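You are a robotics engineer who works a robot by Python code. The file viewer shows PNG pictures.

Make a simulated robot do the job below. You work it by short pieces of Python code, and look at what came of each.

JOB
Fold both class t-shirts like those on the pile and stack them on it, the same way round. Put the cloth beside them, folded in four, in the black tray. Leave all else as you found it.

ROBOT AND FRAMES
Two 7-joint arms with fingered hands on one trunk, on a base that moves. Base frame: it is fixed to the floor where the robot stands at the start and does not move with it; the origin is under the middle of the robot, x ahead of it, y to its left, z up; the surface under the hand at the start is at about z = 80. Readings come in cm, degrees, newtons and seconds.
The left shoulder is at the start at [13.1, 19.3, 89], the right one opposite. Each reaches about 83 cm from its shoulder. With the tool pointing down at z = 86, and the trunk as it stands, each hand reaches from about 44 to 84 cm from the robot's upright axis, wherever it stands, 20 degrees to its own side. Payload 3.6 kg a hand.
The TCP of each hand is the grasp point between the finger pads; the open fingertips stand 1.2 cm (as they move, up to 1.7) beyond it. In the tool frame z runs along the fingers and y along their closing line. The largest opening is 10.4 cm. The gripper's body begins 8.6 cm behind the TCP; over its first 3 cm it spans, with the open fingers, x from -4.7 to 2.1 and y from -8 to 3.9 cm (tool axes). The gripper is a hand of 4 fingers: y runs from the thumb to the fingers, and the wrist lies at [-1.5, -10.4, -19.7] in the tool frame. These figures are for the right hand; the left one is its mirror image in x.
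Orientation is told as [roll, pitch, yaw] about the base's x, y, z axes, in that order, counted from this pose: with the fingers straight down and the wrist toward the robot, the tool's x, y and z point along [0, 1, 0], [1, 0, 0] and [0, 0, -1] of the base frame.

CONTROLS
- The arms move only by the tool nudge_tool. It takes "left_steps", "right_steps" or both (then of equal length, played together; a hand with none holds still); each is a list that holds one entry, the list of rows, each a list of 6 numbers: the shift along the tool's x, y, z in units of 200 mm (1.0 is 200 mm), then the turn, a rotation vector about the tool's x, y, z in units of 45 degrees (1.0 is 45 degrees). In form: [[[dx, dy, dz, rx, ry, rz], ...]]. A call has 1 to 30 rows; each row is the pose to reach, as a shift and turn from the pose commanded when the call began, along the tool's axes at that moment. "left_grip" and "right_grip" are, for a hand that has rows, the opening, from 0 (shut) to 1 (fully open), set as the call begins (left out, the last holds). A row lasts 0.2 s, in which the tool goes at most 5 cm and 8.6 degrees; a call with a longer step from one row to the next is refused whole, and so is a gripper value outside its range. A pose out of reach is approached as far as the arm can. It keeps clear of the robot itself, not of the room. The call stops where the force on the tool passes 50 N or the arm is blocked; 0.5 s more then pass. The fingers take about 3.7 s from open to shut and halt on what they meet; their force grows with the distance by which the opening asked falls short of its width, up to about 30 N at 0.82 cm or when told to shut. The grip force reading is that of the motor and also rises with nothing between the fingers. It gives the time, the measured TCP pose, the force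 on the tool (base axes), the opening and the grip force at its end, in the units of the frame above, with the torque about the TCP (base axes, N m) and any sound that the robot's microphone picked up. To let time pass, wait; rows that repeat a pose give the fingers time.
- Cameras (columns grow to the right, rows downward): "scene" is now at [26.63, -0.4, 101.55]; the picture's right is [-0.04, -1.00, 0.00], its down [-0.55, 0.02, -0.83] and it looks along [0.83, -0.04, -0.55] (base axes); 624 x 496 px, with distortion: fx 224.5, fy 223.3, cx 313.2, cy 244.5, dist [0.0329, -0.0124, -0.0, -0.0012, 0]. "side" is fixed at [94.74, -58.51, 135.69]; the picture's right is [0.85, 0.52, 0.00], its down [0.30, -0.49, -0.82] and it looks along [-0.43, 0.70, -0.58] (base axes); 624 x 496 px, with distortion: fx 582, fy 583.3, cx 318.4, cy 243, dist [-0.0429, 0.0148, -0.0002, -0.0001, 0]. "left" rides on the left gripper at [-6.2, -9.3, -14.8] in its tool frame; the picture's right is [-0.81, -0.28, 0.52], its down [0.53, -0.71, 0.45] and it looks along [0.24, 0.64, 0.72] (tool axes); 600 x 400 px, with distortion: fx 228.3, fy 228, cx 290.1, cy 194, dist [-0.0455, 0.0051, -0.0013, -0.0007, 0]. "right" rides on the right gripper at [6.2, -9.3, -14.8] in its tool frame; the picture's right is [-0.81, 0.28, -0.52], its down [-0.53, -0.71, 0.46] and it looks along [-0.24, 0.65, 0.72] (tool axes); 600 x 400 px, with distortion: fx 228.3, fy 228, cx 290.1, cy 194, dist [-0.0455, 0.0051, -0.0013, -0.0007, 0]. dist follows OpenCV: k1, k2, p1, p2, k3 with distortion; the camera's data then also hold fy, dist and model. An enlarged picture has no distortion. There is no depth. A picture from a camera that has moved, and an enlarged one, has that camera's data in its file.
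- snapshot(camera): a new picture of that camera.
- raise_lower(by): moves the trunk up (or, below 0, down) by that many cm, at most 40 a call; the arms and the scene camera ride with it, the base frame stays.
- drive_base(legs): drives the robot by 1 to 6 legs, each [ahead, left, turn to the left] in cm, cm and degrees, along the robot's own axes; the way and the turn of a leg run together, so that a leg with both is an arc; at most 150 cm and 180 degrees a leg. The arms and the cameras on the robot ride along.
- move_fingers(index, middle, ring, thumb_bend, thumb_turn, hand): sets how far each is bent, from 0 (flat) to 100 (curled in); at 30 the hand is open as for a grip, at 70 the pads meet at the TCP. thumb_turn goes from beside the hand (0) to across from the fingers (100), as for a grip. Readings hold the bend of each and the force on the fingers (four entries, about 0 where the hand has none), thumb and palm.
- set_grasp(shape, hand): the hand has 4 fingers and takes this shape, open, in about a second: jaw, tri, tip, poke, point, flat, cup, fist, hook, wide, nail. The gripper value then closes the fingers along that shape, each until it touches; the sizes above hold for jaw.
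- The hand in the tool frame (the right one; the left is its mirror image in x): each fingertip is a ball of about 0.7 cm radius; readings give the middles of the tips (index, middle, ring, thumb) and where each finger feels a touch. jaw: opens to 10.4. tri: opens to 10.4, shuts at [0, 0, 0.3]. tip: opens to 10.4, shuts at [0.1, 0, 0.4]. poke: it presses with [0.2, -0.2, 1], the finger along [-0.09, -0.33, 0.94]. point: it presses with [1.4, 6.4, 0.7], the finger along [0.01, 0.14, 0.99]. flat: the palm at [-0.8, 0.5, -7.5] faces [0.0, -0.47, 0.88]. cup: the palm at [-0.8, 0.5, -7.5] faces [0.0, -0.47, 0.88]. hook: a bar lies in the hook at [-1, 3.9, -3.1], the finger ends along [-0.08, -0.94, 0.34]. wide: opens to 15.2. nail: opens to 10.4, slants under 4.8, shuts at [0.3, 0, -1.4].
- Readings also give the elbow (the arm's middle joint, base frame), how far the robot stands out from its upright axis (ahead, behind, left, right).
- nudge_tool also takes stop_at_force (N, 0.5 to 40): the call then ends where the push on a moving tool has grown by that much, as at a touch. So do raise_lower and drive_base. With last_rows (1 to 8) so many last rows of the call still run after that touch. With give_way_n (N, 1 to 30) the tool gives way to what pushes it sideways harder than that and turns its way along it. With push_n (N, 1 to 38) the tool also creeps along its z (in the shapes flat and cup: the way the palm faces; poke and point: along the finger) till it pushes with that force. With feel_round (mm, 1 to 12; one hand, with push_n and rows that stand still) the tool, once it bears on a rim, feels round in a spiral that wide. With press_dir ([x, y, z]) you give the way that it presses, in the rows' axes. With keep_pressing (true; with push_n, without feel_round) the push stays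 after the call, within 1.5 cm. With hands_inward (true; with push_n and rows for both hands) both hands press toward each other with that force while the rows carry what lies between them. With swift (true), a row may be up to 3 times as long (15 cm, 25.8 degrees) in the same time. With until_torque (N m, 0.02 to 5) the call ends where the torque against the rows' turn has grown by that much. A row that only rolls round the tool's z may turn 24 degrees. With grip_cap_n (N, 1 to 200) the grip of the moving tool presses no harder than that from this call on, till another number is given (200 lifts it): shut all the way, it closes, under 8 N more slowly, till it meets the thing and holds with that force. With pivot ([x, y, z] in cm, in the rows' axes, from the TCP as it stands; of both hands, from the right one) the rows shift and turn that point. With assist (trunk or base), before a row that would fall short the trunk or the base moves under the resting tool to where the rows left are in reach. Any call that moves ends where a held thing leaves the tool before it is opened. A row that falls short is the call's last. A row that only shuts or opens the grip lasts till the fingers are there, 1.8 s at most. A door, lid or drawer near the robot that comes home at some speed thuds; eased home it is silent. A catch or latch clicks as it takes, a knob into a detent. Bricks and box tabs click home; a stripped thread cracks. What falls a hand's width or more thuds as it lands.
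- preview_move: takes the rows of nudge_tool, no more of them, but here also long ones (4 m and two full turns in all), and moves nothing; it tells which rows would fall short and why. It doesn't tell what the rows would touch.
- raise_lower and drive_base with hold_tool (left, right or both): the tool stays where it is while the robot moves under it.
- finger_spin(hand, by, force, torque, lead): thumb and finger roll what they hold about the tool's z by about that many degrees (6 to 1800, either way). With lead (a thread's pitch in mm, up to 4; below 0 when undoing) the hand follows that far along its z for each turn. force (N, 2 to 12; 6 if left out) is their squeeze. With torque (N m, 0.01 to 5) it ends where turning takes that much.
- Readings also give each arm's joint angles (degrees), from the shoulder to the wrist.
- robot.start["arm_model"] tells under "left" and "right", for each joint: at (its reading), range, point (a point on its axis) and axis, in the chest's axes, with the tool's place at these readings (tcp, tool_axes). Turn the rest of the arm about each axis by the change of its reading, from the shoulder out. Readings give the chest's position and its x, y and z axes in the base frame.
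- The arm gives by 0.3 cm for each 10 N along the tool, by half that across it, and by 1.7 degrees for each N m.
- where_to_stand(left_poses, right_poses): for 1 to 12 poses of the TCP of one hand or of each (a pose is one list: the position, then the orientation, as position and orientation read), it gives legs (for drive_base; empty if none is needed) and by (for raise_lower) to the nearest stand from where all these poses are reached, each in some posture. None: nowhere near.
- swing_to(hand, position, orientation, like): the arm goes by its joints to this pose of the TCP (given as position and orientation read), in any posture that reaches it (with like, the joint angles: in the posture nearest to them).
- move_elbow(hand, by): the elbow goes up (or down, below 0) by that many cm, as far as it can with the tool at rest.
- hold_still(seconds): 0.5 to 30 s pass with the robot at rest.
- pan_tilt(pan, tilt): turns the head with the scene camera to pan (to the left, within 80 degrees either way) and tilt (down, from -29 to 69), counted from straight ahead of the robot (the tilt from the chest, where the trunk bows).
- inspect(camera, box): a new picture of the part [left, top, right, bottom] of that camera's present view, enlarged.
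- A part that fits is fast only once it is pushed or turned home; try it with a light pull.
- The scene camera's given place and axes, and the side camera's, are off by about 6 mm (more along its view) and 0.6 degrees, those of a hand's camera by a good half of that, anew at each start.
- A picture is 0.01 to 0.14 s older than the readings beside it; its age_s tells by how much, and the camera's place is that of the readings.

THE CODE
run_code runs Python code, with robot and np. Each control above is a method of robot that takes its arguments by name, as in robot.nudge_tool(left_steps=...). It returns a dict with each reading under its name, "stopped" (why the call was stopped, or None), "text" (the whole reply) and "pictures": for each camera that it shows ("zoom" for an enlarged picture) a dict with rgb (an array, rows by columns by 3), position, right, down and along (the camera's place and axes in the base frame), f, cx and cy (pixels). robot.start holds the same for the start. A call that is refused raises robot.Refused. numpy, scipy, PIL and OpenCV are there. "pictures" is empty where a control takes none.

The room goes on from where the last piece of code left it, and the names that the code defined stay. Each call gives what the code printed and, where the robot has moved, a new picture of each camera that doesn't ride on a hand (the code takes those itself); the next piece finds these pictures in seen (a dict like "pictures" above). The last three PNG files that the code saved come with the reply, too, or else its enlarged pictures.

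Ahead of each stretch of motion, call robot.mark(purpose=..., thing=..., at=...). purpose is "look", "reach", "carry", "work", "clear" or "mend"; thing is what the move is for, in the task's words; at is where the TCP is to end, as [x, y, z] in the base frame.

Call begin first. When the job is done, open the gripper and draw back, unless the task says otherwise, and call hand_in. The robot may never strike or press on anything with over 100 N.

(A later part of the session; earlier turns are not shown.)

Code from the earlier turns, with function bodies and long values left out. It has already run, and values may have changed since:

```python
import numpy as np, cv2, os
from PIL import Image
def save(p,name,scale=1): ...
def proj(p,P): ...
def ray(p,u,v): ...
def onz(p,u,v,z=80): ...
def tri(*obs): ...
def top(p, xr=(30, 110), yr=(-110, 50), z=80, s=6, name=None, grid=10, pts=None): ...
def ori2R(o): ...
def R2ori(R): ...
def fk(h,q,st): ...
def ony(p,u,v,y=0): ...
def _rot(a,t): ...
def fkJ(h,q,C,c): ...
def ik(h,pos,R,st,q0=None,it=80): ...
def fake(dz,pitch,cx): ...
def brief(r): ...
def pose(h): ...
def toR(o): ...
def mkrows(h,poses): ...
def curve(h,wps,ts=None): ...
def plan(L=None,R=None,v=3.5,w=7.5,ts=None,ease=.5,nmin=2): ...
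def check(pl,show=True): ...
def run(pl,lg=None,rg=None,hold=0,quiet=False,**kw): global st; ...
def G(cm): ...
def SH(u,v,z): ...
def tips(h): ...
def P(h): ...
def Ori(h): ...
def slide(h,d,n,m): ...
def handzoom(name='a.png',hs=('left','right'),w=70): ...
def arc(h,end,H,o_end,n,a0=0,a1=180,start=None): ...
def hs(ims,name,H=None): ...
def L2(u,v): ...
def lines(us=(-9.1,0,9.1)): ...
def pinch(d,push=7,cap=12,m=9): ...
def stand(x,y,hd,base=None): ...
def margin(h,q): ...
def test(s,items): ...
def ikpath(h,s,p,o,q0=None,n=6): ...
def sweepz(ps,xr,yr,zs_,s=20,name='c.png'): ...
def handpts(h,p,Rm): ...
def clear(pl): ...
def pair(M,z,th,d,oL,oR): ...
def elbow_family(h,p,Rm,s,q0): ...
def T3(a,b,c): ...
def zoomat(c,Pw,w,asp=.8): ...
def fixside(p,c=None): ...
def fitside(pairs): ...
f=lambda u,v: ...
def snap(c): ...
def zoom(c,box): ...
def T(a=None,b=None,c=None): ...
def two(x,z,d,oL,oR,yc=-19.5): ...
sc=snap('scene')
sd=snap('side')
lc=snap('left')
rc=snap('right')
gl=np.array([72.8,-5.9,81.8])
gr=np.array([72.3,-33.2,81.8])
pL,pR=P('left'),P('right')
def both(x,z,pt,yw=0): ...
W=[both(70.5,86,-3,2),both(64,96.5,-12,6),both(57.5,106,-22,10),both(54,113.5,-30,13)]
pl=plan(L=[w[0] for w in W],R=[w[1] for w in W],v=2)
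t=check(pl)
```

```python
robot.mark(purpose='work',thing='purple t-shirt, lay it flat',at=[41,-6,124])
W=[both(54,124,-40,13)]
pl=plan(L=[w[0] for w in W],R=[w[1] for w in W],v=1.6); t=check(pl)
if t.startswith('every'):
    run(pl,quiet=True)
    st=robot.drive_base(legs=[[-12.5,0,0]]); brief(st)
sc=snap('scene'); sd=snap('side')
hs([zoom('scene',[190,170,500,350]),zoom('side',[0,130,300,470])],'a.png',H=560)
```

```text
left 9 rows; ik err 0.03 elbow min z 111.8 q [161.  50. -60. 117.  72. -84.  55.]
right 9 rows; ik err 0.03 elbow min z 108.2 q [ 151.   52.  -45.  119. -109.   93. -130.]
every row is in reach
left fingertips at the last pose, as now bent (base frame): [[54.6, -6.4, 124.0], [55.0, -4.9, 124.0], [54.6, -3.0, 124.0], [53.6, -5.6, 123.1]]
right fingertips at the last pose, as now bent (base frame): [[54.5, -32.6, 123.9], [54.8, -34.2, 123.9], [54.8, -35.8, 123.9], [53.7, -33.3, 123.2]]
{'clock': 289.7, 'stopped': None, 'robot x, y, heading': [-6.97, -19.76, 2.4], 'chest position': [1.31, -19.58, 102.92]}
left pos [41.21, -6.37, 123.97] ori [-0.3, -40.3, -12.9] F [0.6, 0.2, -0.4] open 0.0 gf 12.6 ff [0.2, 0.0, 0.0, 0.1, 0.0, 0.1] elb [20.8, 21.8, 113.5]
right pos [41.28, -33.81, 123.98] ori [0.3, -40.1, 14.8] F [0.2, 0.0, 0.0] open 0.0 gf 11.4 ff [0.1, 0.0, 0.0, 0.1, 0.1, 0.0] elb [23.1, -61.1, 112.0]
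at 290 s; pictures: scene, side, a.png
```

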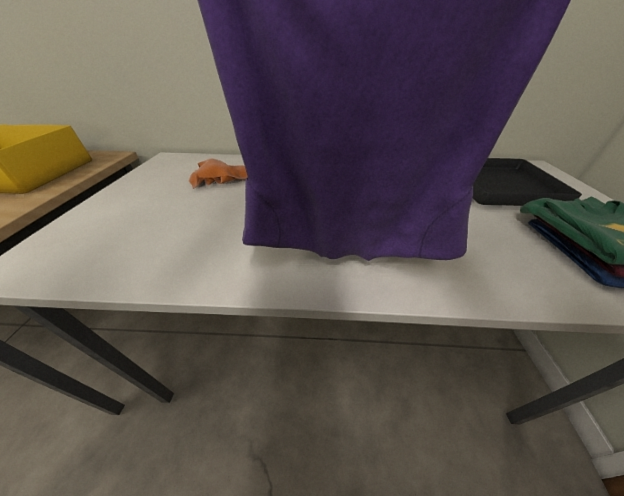

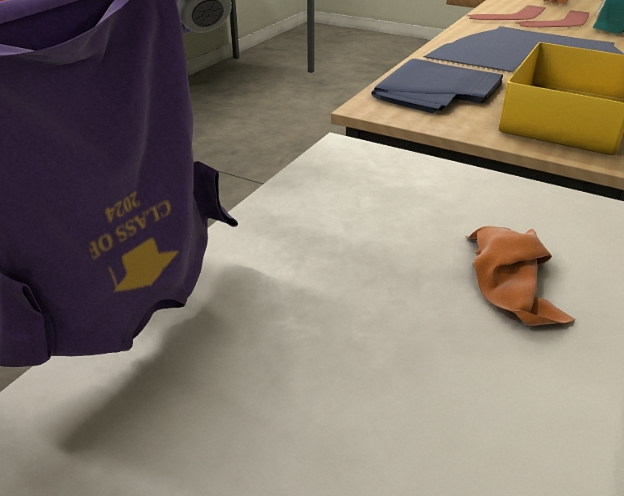

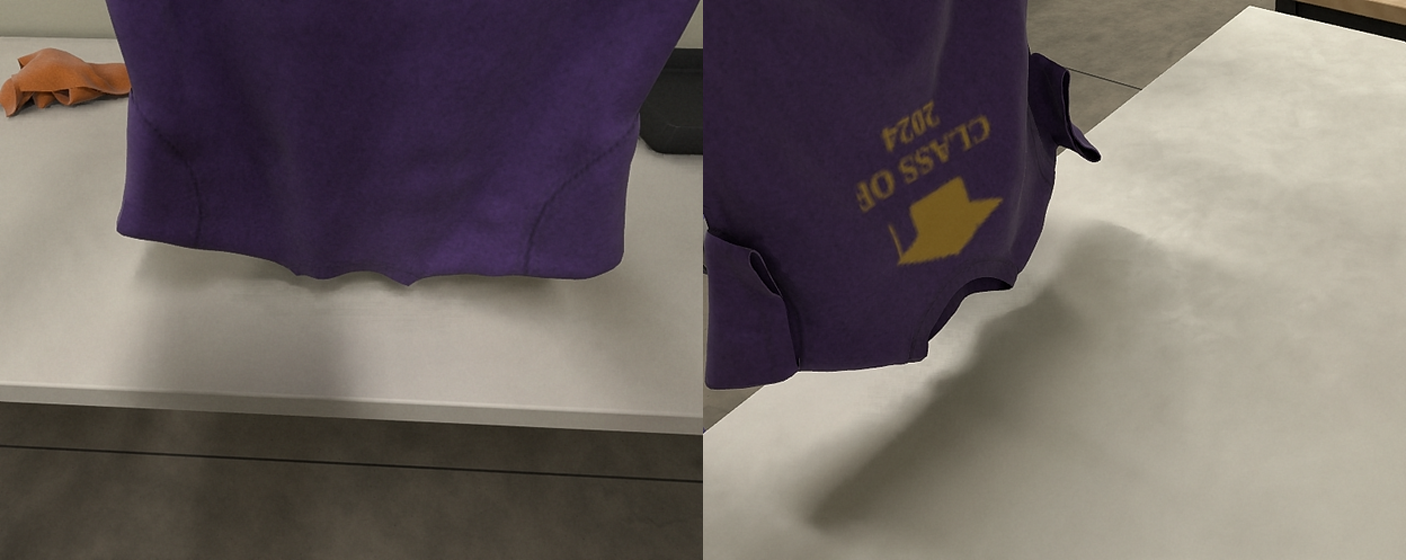

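```python
zc=zoom('scene',[190,170,500,350]); zs=zoom('side',[0,130,300,470]); k=560/497
def T(b,c): return tri((zc,b[0]/k,b[1]/k),(zs,(c[0]-703)/k,c[1]/k))
print('collar L',T((298,275),(1012,288)),'collar R',T((410,285),(926,358)))
print('R shoulder bend',T((620,268),(708,386)))
for nm,c in dict(Ltip=(1100,160),Llow=(1068,72),Rtip=(800,368),Rlow=(778,293),Rlow2=(752,252)).items():
    o,d=ray(zs,(c[0]-703)/k,c[1]/k); print(nm,[(o+d*(z-o[2])/d[2]).round(1).tolist() for z in (90,95,100)])
hs([snap('left'),snap('right')],'a.png')
```

```text
collar L (array([ 46.59, -15.34,  82.16]), [1.1, 1.1]) collar R (array([ 46.32, -24.81,  82.16]), [1.02, 1.02])
R shoulder bend (array([ 42.24, -37.69,  89.1 ]), [0.45, 0.45])
Ltip [[48.5, -3.5, 90.0], [53.6, -9.2, 95.0], [58.6, -15.0, 100.0]]
Llow [[35.7, 7.4, 90.0], [42.1, 0.5, 95.0], [48.6, -6.4, 100.0]]
Rtip [[47.2, -33.5, 90.0], [52.4, -36.0, 95.0], [57.6, -38.4, 100.0]]
Rlow [[39.6, -29.5, 90.0], [45.7, -32.4, 95.0], [51.7, -35.3, 100.0]]
Rlow2 [[33.9, -27.6, 90.0], [40.6, -30.7, 95.0], [47.2, -33.8, 100.0]]
at 293 s; pictures: a.png
```

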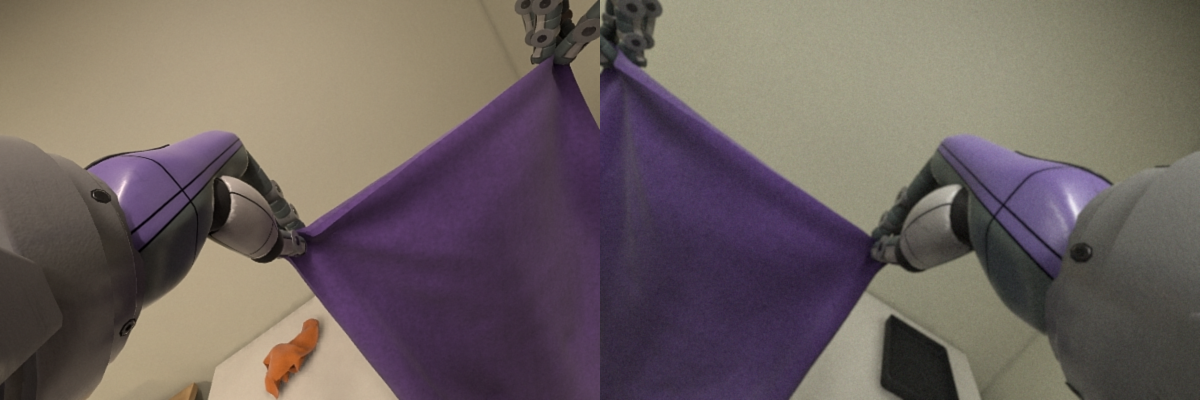

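```python
pL,pR=P('left'),P('right')
def both(x,z,pt,yw=0): return ([x,pL[1]+.04*(x-41),z],[0,pt,2-yw]),([x+1.1*min(1,(x-41)/20),pR[1]+.04*(x-41),z],[0,pt,2+yw])
robot.mark(purpose='work',thing='purple t-shirt, lay it flat',at=[84.5,-4.6,82.3])
W=[both(42,121,-38,13),both(45.5,118.3,-34,13)]
run(plan(L=[w[0] for w in W],R=[w[1] for w in W],v=1.2),quiet=True)
st=robot.drive_base(legs=[[12,0,0]]); brief(st)
hs([zoom('scene',[150,190,520,380]),zoom('side',[0,130,400,496])],'a.png',H=560)
```

```text
{'clock': 296.7, 'stopped': None, 'robot x, y, heading': [5.43, -19.34, 2.5], 'chest position': [13.25, -18.96, 102.93]}
left pos [57.39, -5.54, 118.32] ori [-0.1, -34.2, -11.0] F [0.1, 0.4, -0.1] open 0.0 gf 11.9 ff [0.0, 0.0, 0.0, 0.1, 0.0, 0.0] elb [34.4, 22.2, 111.1]
right pos [57.7, -32.93, 118.3] ori [0.1, -34.2, 15.0] F [-0.1, 0.0, 0.2] open 0.0 gf 12.1 ff [0.0, 0.0, 0.0, 0.0, 0.0, 0.1] elb [36.3, -60.7, 109.1]
at 297 s; pictures: scene, side, a.png
```

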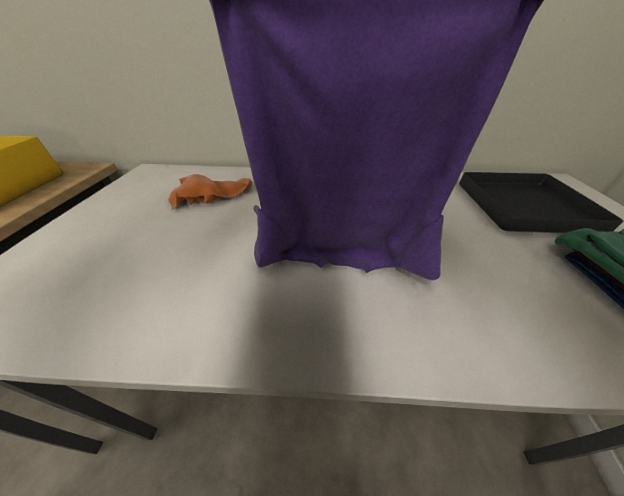

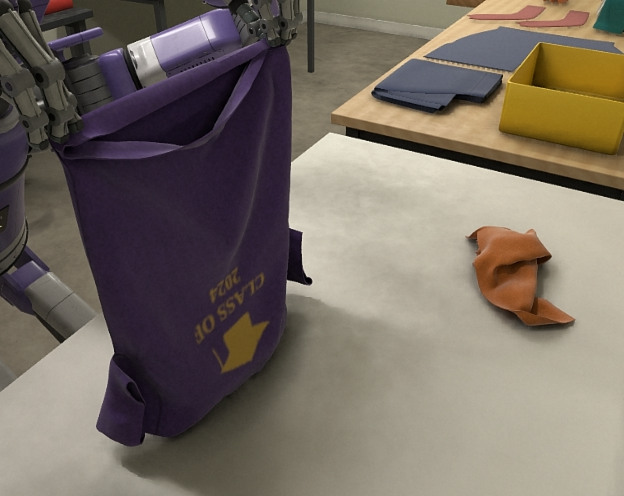

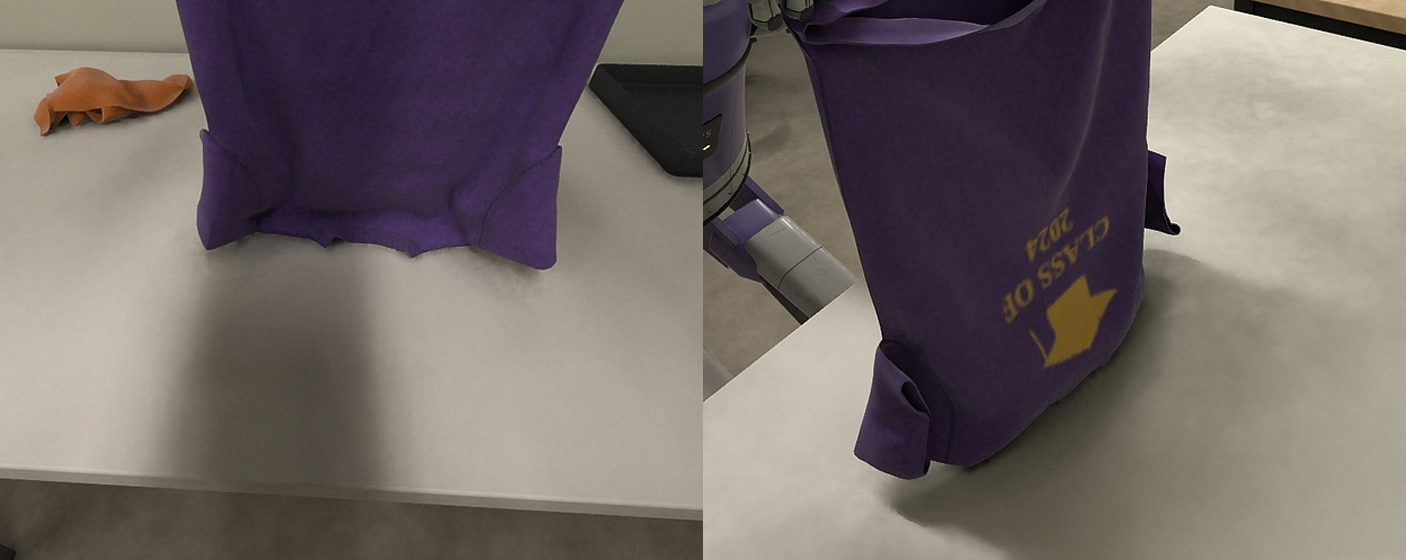

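```python
sc=snap('scene'); print(onz(sc,322,266,80.3),onz(sc,367,271,80.3))
pL,pR=P('left'),P('right')
def both(x,z,pt,yw=0): return ([x,pL[1]+.04*(x-57.4),z],[0,pt,2-yw]),([x+.3+.8*min(1,(x-57.4)/20),pR[1]+.04*(x-57.4),z],[0,pt,2+yw])
W=[both(58,112,-30,12),both(59.5,105,-25,10)]
run(plan(L=[w[0] for w in W],R=[w[1] for w in W],v=1.3))
sc=snap('scene')
hs([zoom('scene',[150,190,520,380]),zoom('side',[0,180,400,496])],'a.png',H=560)
top(sc,xr=(36,70),yr=(-50,10),z=80.4,s=14,grid=5,name='b.png');
```

```text
[ 57.44425297 -15.87372615  80.3       ] [ 57.16140127 -24.67915832  80.3       ]
{'clock': 302.6, 'stopped': None, 'robot x, y, heading': [5.46, -19.34, 2.5], 'chest position': [13.31, -18.97, 102.93]}
left pos [59.52, -5.44, 105.0] ori [0.2, -25.2, -8.1] F [-0.2, -0.1, 0.4] open 0.0 gf 11.4 ff [0.1, 0.0, 0.0, 0.0, 0.0, 0.1] elb [34.9, 23.4, 105.6]
right pos [59.97, -32.82, 104.98] ori [0.1, -25.0, 12.2] F [0.0, 0.2, 0.4] open 0.0 gf 11.8 ff [0.0, 0.0, 0.1, 0.1, 0.0, 0.0] elb [35.9, -62.1, 103.8]
at 303 s; pictures: scene, side, a.png, b.png
```

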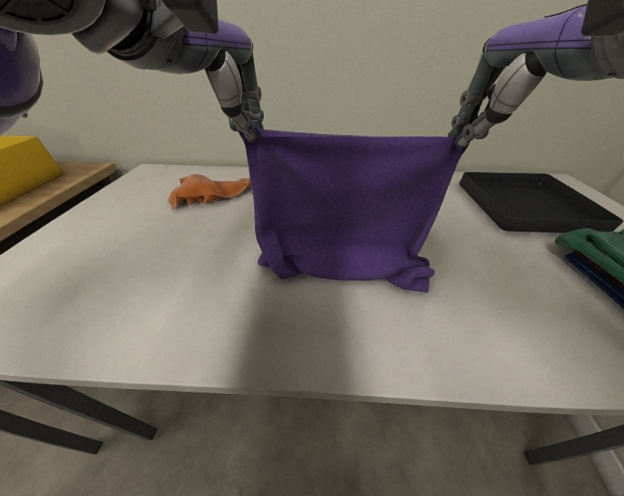

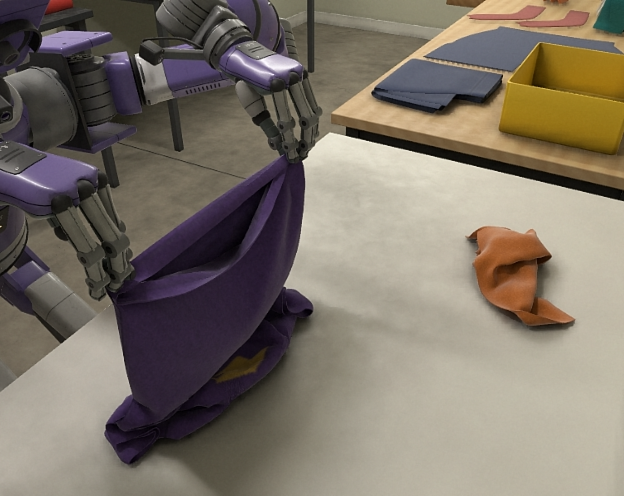

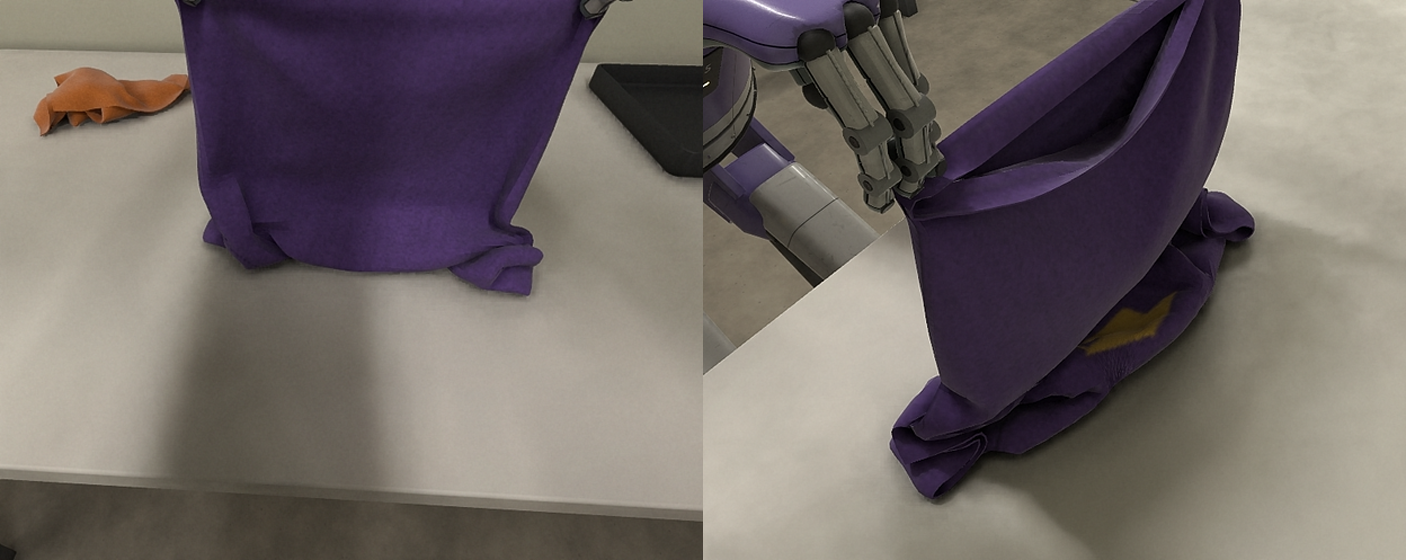

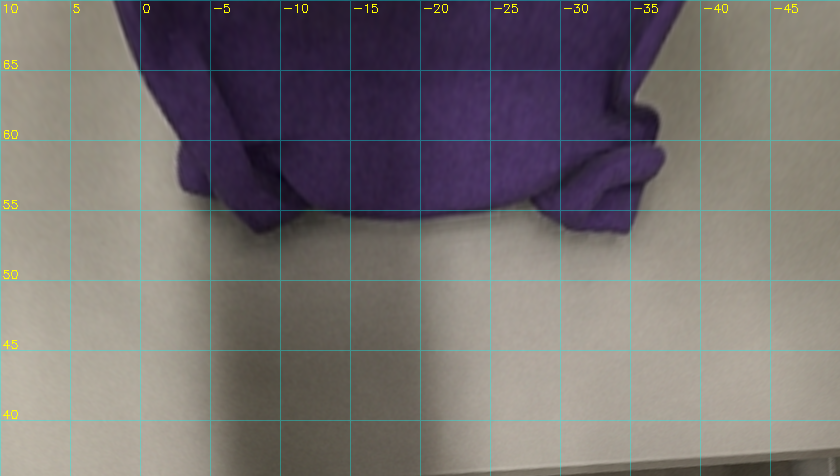

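```python
robot.mark(purpose='mend',thing='purple t-shirt, lay it flat',at=[30,-6.5,118])
W=[both(57,115,-33,12),both(54,124,-40,13)]
pl=plan(L=[w[0] for w in W],R=[w[1] for w in W],v=2); t=check(pl)
if t.startswith('every'):
    run(pl,quiet=True)
    st=robot.drive_base(legs=[[-24.5,0,0]]); brief(st)
sc=snap('scene'); sd=snap('side')
hs([zoom('scene',[190,130,500,310]),zoom('side',[0,100,300,440])],'a.png',H=560)
```

```text
left 13 rows; ik err 0.05 elbow min z 105.9 q [153.  45. -50. 116.  66. -92.  53.]
right 13 rows; ik err 0.05 elbow min z 104.2 q [ 149.   51.  -44.  118. -111.   93. -131.]
every row is in reach
left fingertips at the last pose, as now bent (base frame): [[54.8, -6.3, 124.0], [55.1, -4.7, 124.0], [54.6, -2.9, 124.0], [53.7, -5.5, 123.1]]
right fingertips at the last pose, as now bent (base frame): [[54.6, -32.4, 123.9], [54.9, -34.0, 123.9], [54.9, -35.6, 123.9], [53.8, -33.1, 123.2]]
{'clock': 308.0, 'stopped': None, 'robot x, y, heading': [-20.22, -20.13, 2.5], 'chest position': [-12.24, -20.05, 102.89]}
left pos [28.62, -6.86, 124.04] ori [-0.4, -39.7, -10.6] F [0.4, 0.0, -0.3] open 0.0 gf 12.3 ff [0.1, 0.0, 0.1, 0.0, 0.0, 0.0] elb [8.1, 20.6, 113.7]
right pos [28.52, -34.27, 124.0] ori [0.2, -39.9, 14.3] F [-0.1, 0.0, 0.2] open 0.0 gf 12.2 ff [0.1, 0.1, 0.1, 0.0, 0.1, 0.0] elb [10.0, -61.3, 111.9]
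at 308 s; pictures: scene, side, a.png
```

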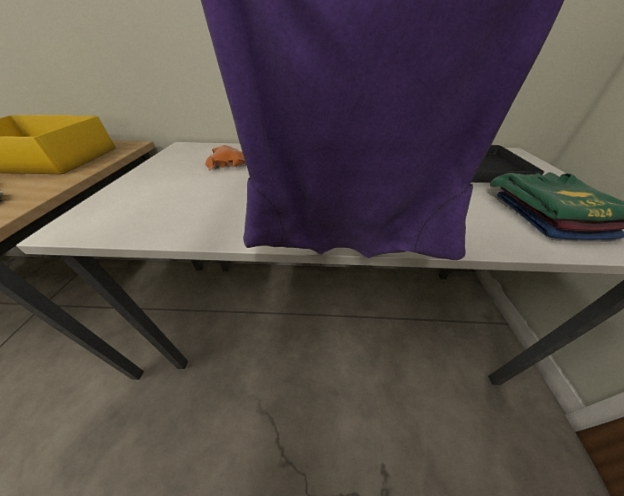

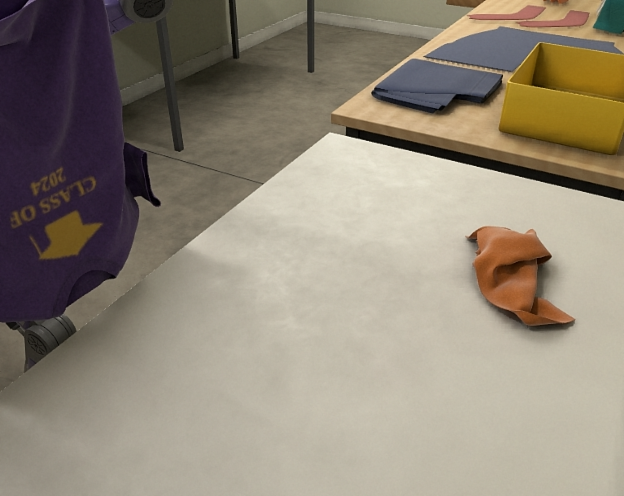

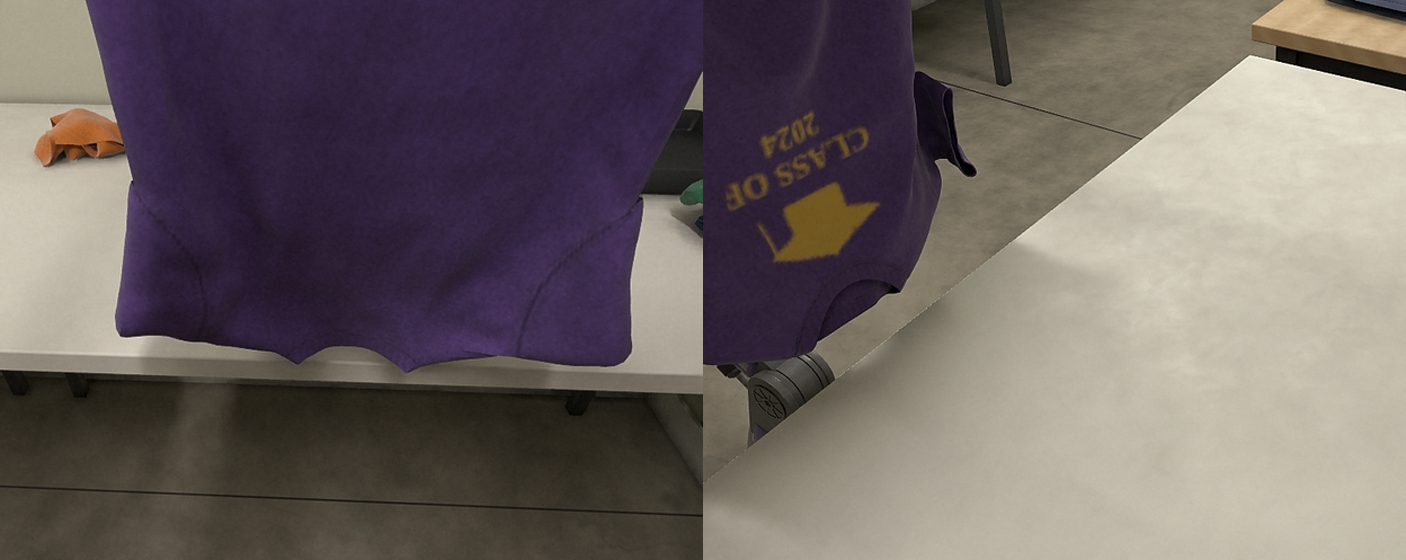

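```python
pL,pR=P('left'),P('right')
def both(x,z,pt,yw=0): return ([x,pL[1]+.04*(x-28.6),z],[0,pt,2-yw]),([x+1.2*min(1,(x-28.6)/20),pR[1]+.04*(x-28.6),z],[0,pt,2+yw])
robot.mark(purpose='work',thing='purple t-shirt, lay it flat',at=[84.5,-4.6,82.3])
W=[both(29.2,117.3,-34,13),both(36,115.6,-32,12),both(43.5,112.2,-30,10),both(58.5,99.5,-26,4)]
pl=plan(L=[w[0] for w in W],R=[w[1] for w in W],v=1.8,ease=.3); t=check(pl)
if t.startswith('every'): run(pl)
sc=snap('scene')
hs([zoom('scene',[190,130,500,310]),zoom('side',[0,160,400,496])],'a.png',H=560)
hs([snap('left'),snap('right')],'b.png')
```

```text
left 32 rows; ik err 0.04 elbow min z 103.4 q [128.  25. -70.  67.  44. -59.  41.]
right 32 rows; ik err 0.05 elbow min z 102.1 q [ 125.   29.  -64.   68. -136.   59. -144.]
every row is in reach
left fingertips at the last pose, as now bent (base frame): [[59.3, -6.2, 99.3], [59.3, -4.6, 99.3], [58.6, -2.9, 99.5], [57.9, -5.5, 98.7]]
right fingertips at the last pose, as now bent (base frame): [[60.3, -32.5, 99.2], [60.3, -34.1, 99.3], [60.1, -35.7, 99.4], [59.2, -33.1, 98.8]]
{'clock': 315.7, 'stopped': None, 'robot x, y, heading': [-20.27, -20.13, 2.5], 'chest position': [-12.21, -20.05, 102.71]}
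left pos [58.55, -5.52, 99.54] ori [0.0, -26.4, -1.9] F [0.1, 0.2, -0.1] open 0.0 gf 12.4 ff [0.0, 0.1, 0.0, 0.0, 0.0, 0.0] elb [17.4, 11.3, 103.1]
right pos [59.77, -33.25, 99.49] ori [-0.1, -26.0, 6.0] F [-0.1, 0.2, 0.7] open 0.0 gf 11.6 ff [0.0, 0.0, 0.0, 0.0, 0.0, 0.0] elb [19.2, -51.0, 102.0]
at 316 s; pictures: scene, side, a.png, b.png
```

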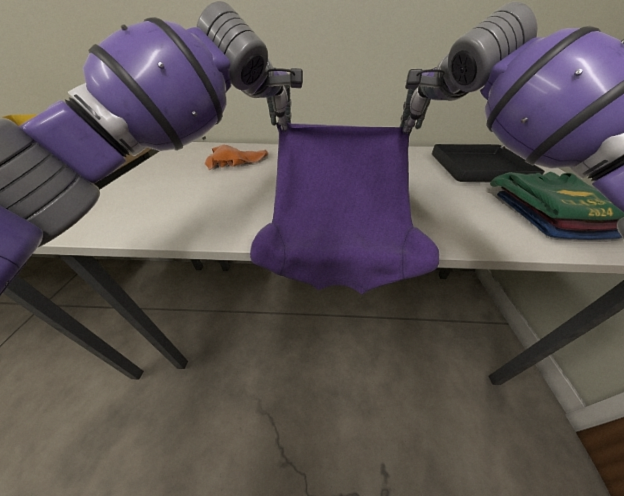

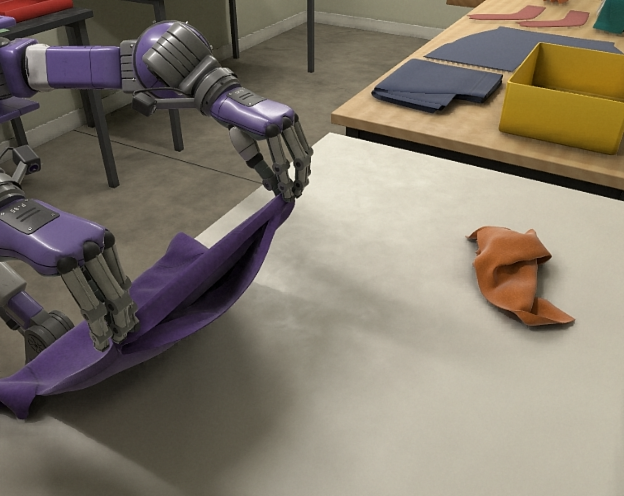

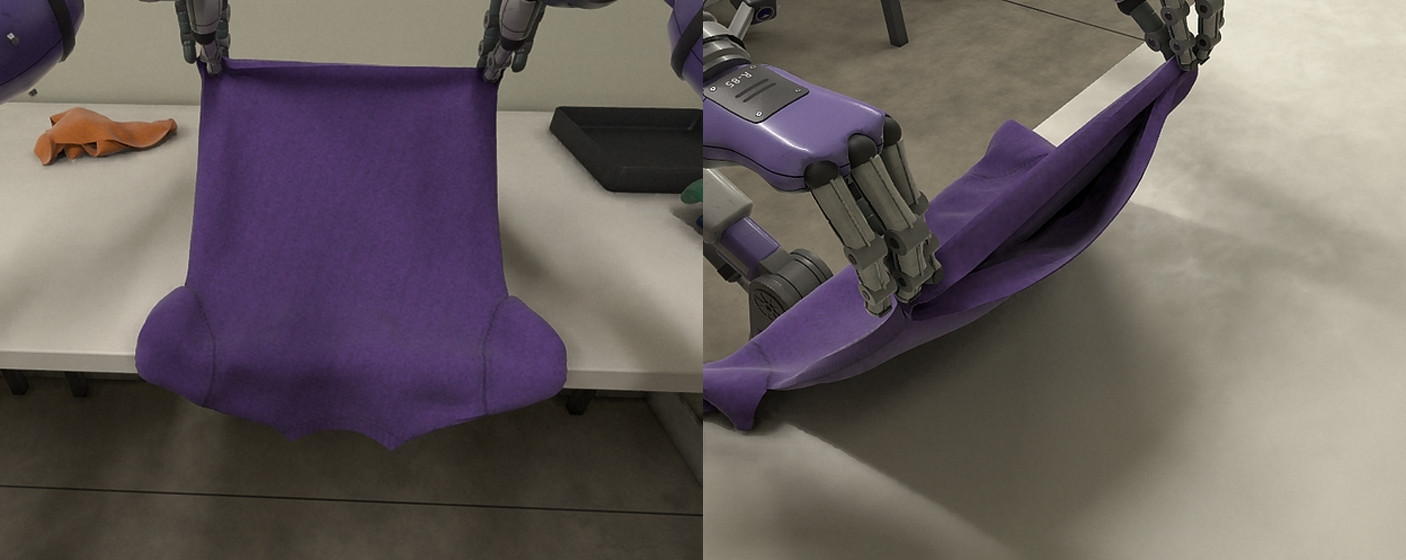

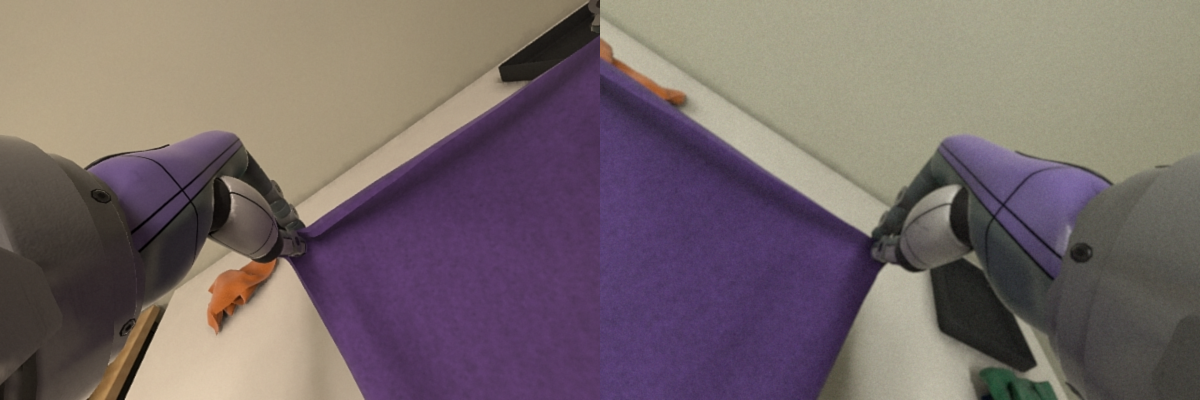

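```python
W=[both(62,92,-24,2),both(63,85,-22,0)]
pl=plan(L=[w[0] for w in W],R=[w[1] for w in W],v=1.4); t=check(pl)
if t.startswith('every'):
    run(pl,quiet=True)
    st=robot.drive_base(legs=[[20,0,0]]); brief(st)
sc=snap('scene'); sd=snap('side')
hs([top(p,xr=(33,93),yr=(-50,10),z=80.4,s=11) for p in (sc,sd)],'b.png')
hs([zoom('scene',[170,170,520,340]),zoom('side',[0,200,480,496])],'a.png',H=560)
```

```text
left 14 rows; ik err 0.02 elbow min z 97.8 q [119.  15. -73.  46.  38. -45.  43.]
right 14 rows; ik err 0.02 elbow min z 96.9 q [ 116.   20.  -68.   48. -142.   45. -143.]
every row is in reach
left fingertips at the last pose, as now bent (base frame): [[63.7, -6.0, 84.8], [63.7, -4.4, 84.8], [62.9, -2.7, 85.0], [62.3, -5.4, 84.3]]
right fingertips at the last pose, as now bent (base frame): [[64.7, -32.4, 84.8], [64.7, -34.0, 84.8], [64.3, -35.6, 85.0], [63.6, -32.9, 84.4]]
{'clock': 321.6, 'stopped': None, 'robot x, y, heading': [0.08, -19.81, 2.9], 'chest position': [8.51, -19.15, 102.81]}
left pos [83.61, -4.35, 84.96] ori [0.3, -21.8, 2.2] F [0.1, 0.0, 0.0] open 0.0 gf 11.7 ff [0.1, 0.0, 0.0, 0.0, 0.0, 0.1] elb [39.5, 6.8, 97.7]
right pos [84.95, -31.71, 85.03] ori [-0.1, -21.9, 1.8] F [0.0, 0.0, 0.4] open 0.0 gf 12.2 ff [0.0, 0.0, 0.0, 0.0, 0.0, 0.0] elb [41.3, -44.9, 97.2]
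at 322 s; pictures: scene, side, b.png, a.png
```

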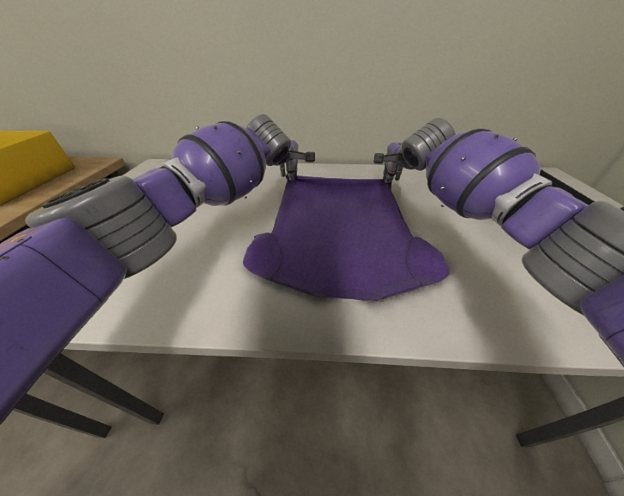

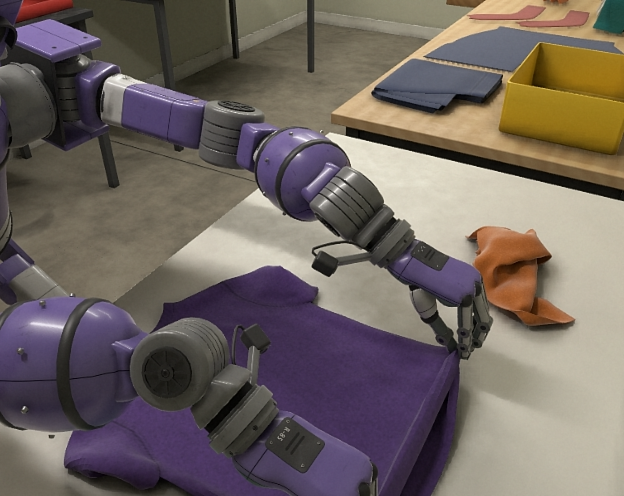

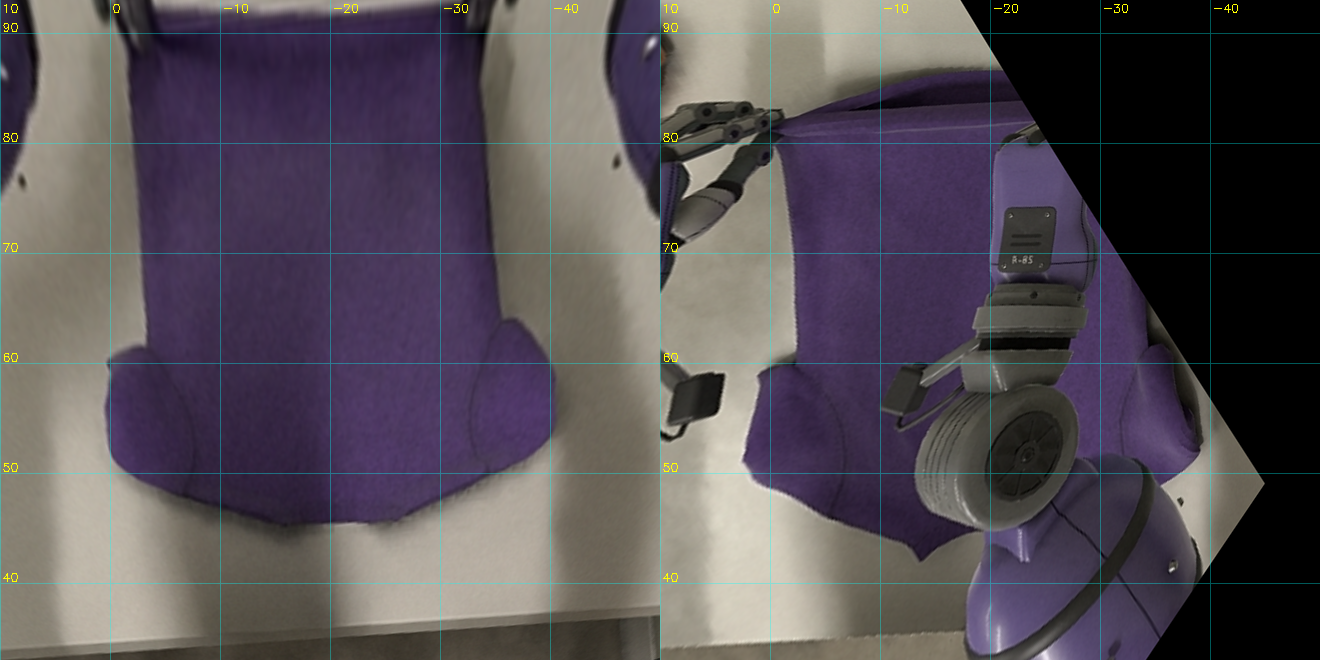

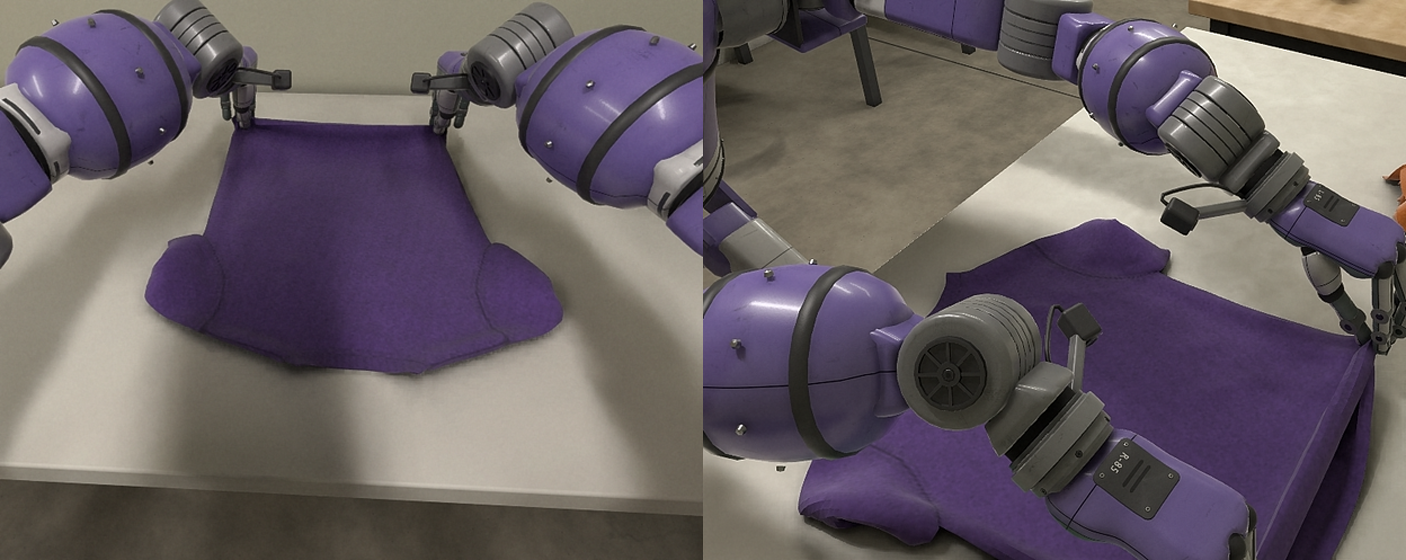

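```python
print(brief(st))
```

```text
{'clock': 321.6, 'stopped': None, 'robot x, y, heading': [0.08, -19.81, 2.9], 'chest position': [8.51, -19.15, 102.81]}
left pos [83.61, -4.35, 84.96] ori [0.3, -21.8, 2.2] F [0.1, 0.0, 0.0] open 0.0 gf 11.7 ff [0.1, 0.0, 0.0, 0.0, 0.0, 0.1] elb [39.5, 6.8, 97.7]
right pos [84.95, -31.71, 85.03] ori [-0.1, -21.9, 1.8] F [0.0, 0.0, 0.4] open 0.0 gf 12.2 ff [0.0, 0.0, 0.0, 0.0, 0.0, 0.0] elb [41.3, -44.9, 97.2]
None
at 322 s; pictures: none, as the robot has not moved
```

```python
ps=snap('side'); pc=snap('scene')
hs([ps,pc],'a.png',H=700)
a=top(ps,(35,105),(-55,45),z=80.5,s=8); b=top(pc,(35,105),(-55,45),z=80.5,s=8)
Image.fromarray(np.hstack([a,b])).save('b.png')
hs([snap('left'),snap('right')],'c.png',H=600)
```

```text
at 322 s; pictures: a.png, b.png, c.png
```

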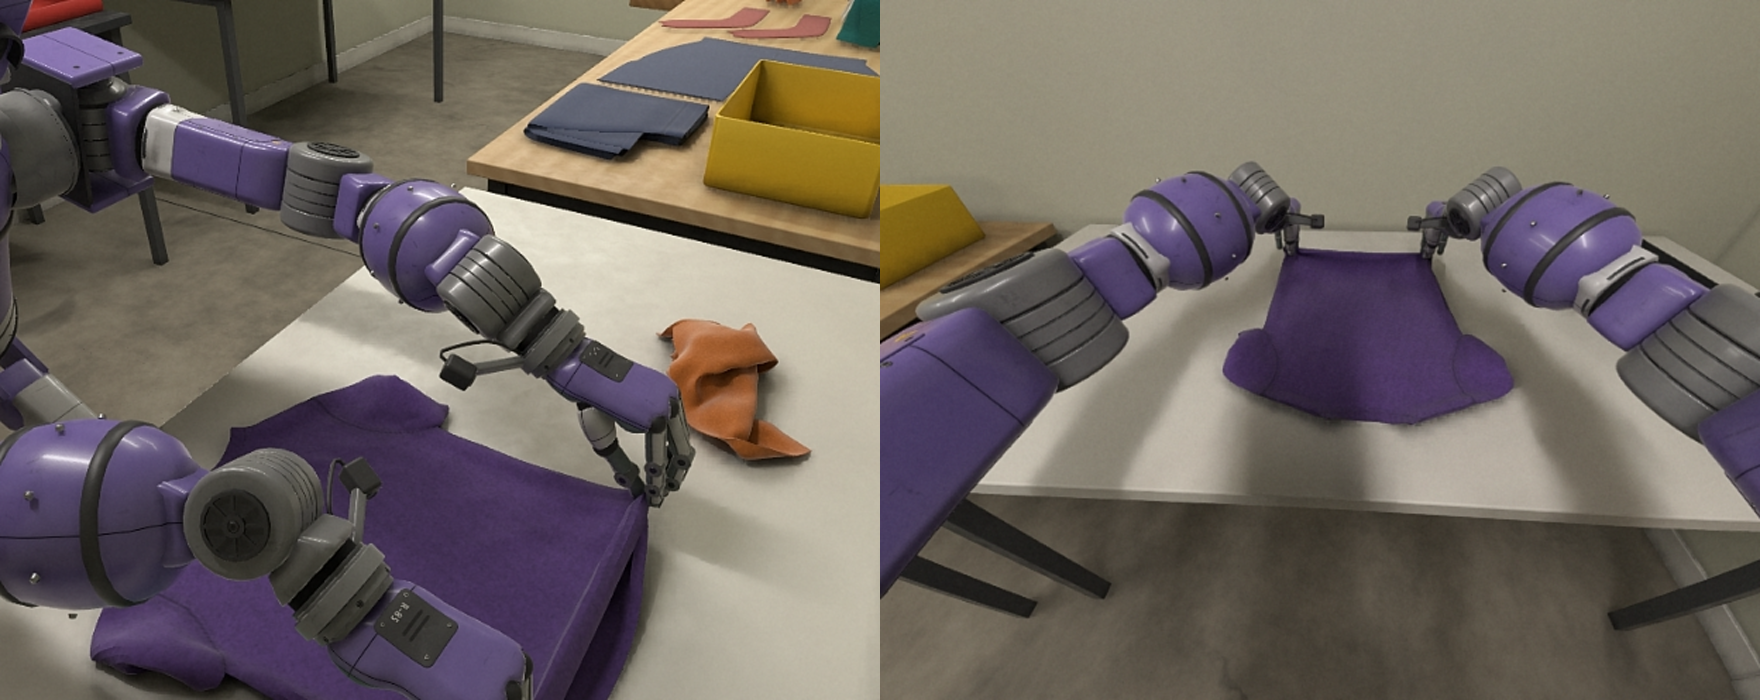

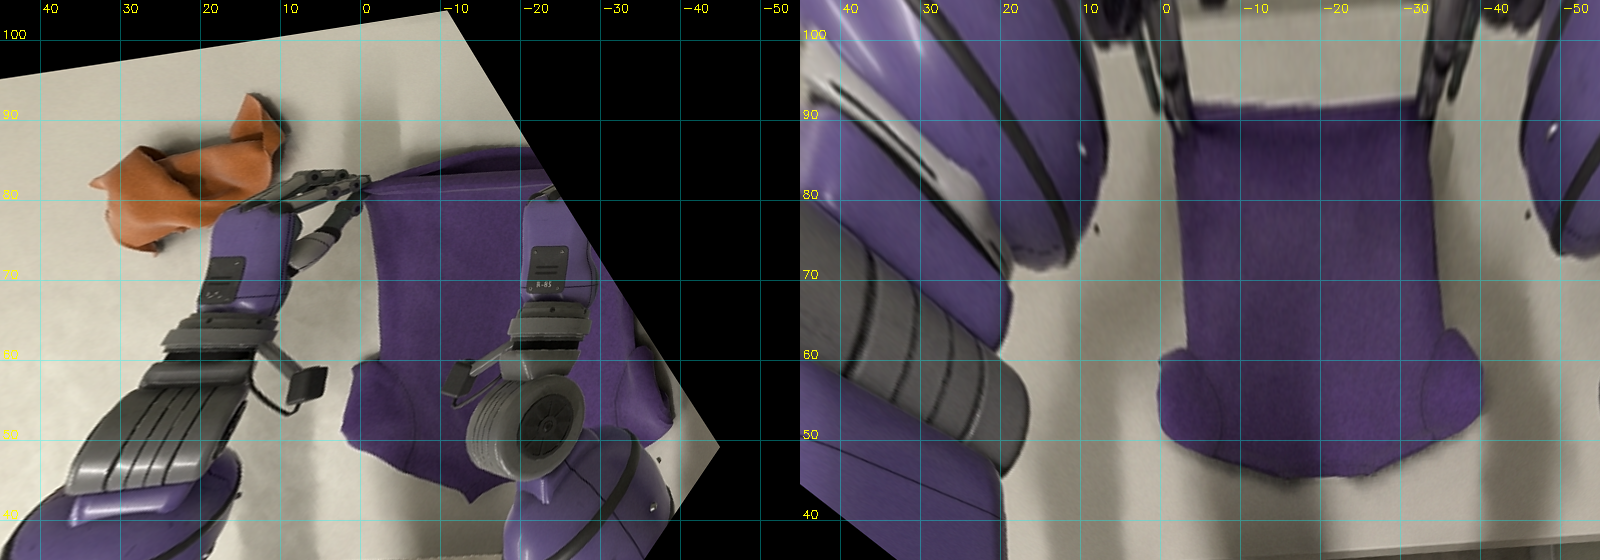

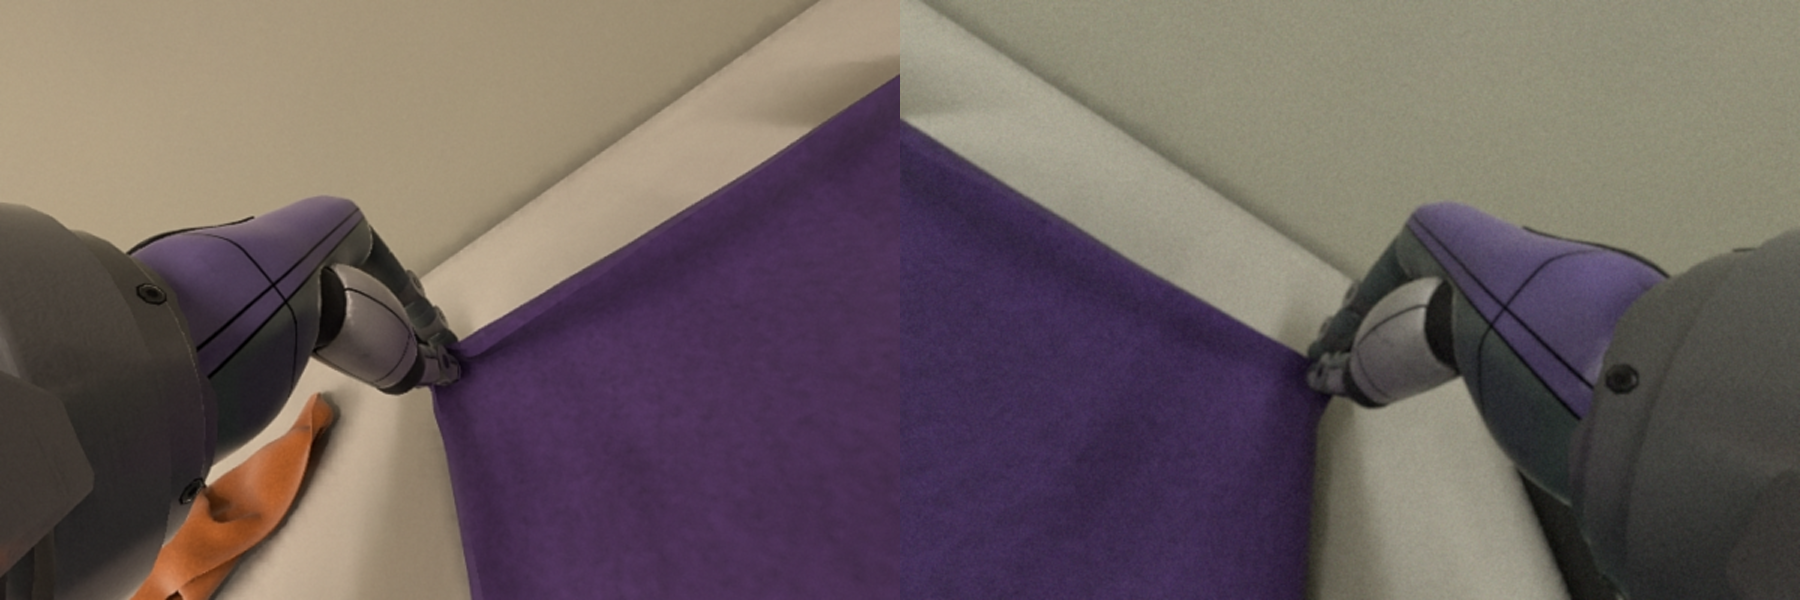

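```python
oL=(0,-24,2.3); oR=(0,-24,2.3)
pl=plan(L=[((84.5,-4.2,82.5),oL)],R=[((85.8,-31.75,82.5),oR)],v=1.0)
print(check(pl))
L2=[((88.5,-4.0,82.5),(0,-28,2.3)),((90.5,-3.9,84.5),(0,-32,2.3))]; R2=[((89.8,-31.6,82.5),(0,-28,2.3)),((91.8,-31.5,84.5),(0,-32,2.3))]
print(check(plan(L=[((84.5,-4.2,82.5),oL)]+L2,R=[((85.8,-31.75,82.5),oR)]+R2,v=1.5)))
```

```text
left 4 rows; ik err 0.02 elbow min z 96.4 q [116.  13. -73.  42.  34. -40.  45.]
right 4 rows; ik err 0.02 elbow min z 95.9 q [ 114.   19.  -69.   45. -145.   39. -140.]
every row is in reach
left fingertips at the last pose, as now bent (base frame): [[85.2, -4.7, 82.3], [85.2, -3.1, 82.3], [84.4, -1.4, 82.5], [83.8, -4.1, 81.8]]
right fingertips at the last pose, as now bent (base frame): [[86.3, -31.2, 82.2], [86.3, -32.8, 82.3], [85.9, -34.4, 82.4], [85.2, -31.8, 81.8]]
every row is in reach
left fingertips at the last pose, as now bent (base frame): [[85.2, -4.7, 82.3], [85.2, -3.1, 82.3], [84.4, -1.4, 82.5], [83.8, -4.1, 81.8]]
right fingertips at the last pose, as now bent (base frame): [[86.3, -31.2, 82.2], [86.3, -32.8, 82.3], [85.9, -34.4, 82.4], [85.2, -31.8, 81.8]]
left 10 rows; ik err 6.65 elbow min z 96.0 q [ 123.    0. -133.   14.  104.  -13.   31.]
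right 10 rows; ik err 6.11 elbow min z 95.9 q [ 119.   -2. -116.    2.  -68.   15. -172.]
left hand would fall short: row 6, 7, 8, 9, 10, 11 (row 6: the arm is stretched; short by 0.5 cm and 0.0 degrees; the last pose is in reach with the trunk moved by -10.0 cm; with assist the robot looks for a place from which the rows are in reach)
right hand would fall short: row 7, 8, 9, 10, 11 (row 7: the arm is stretched; short by 1.1 cm and 1.0 degrees; the last pose is in reach with the trunk moved by -5.0 cm; with assist the robot looks for a place from which the rows are in reach)
left fingertips at the last pose, as now bent (base frame): [[91.3, -4.4, 84.4], [91.2, -2.8, 84.4], [90.4, -1.1, 84.5], [89.9, -3.8, 83.7]]
right fingertips at the last pose, as now bent (base frame): [[92.4, -31.0, 84.3], [92.3, -32.6, 84.4], [91.9, -34.2, 84.5], [91.3, -31.5, 83.8]]
left hand would fall short: row 6, 7, 8, 9, 10, 11 (row 6: the arm is stretched; short by 0.5 cm and 0.0 degrees; the last pose is in reach with the trunk moved by -10.0 cm; with assist the robot looks for a place from which the rows are in reach)
right hand would fall short: row 7, 8, 9, 10, 11 (row 7: the arm is stretched; short by 1.1 cm and 1.0 degrees; the last pose is in reach with the trunk moved by -5.0 cm; with assist the robot looks for a place from which the rows are in reach)
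left fingertips at the last pose, as now bent (base frame): [[91.3, -4.4, 84.4], [91.2, -2.8, 84.4], [90.4, -1.1, 84.5], [89.9, -3.8, 83.7]]
right fingertips at the last pose, as now bent (base frame): [[92.4, -31.0, 84.3], [92.3, -32.6, 84.4], [91.9, -34.2, 84.5], [91.3, -31.5, 83.8]]
at 322 s; pictures: scene, side
```

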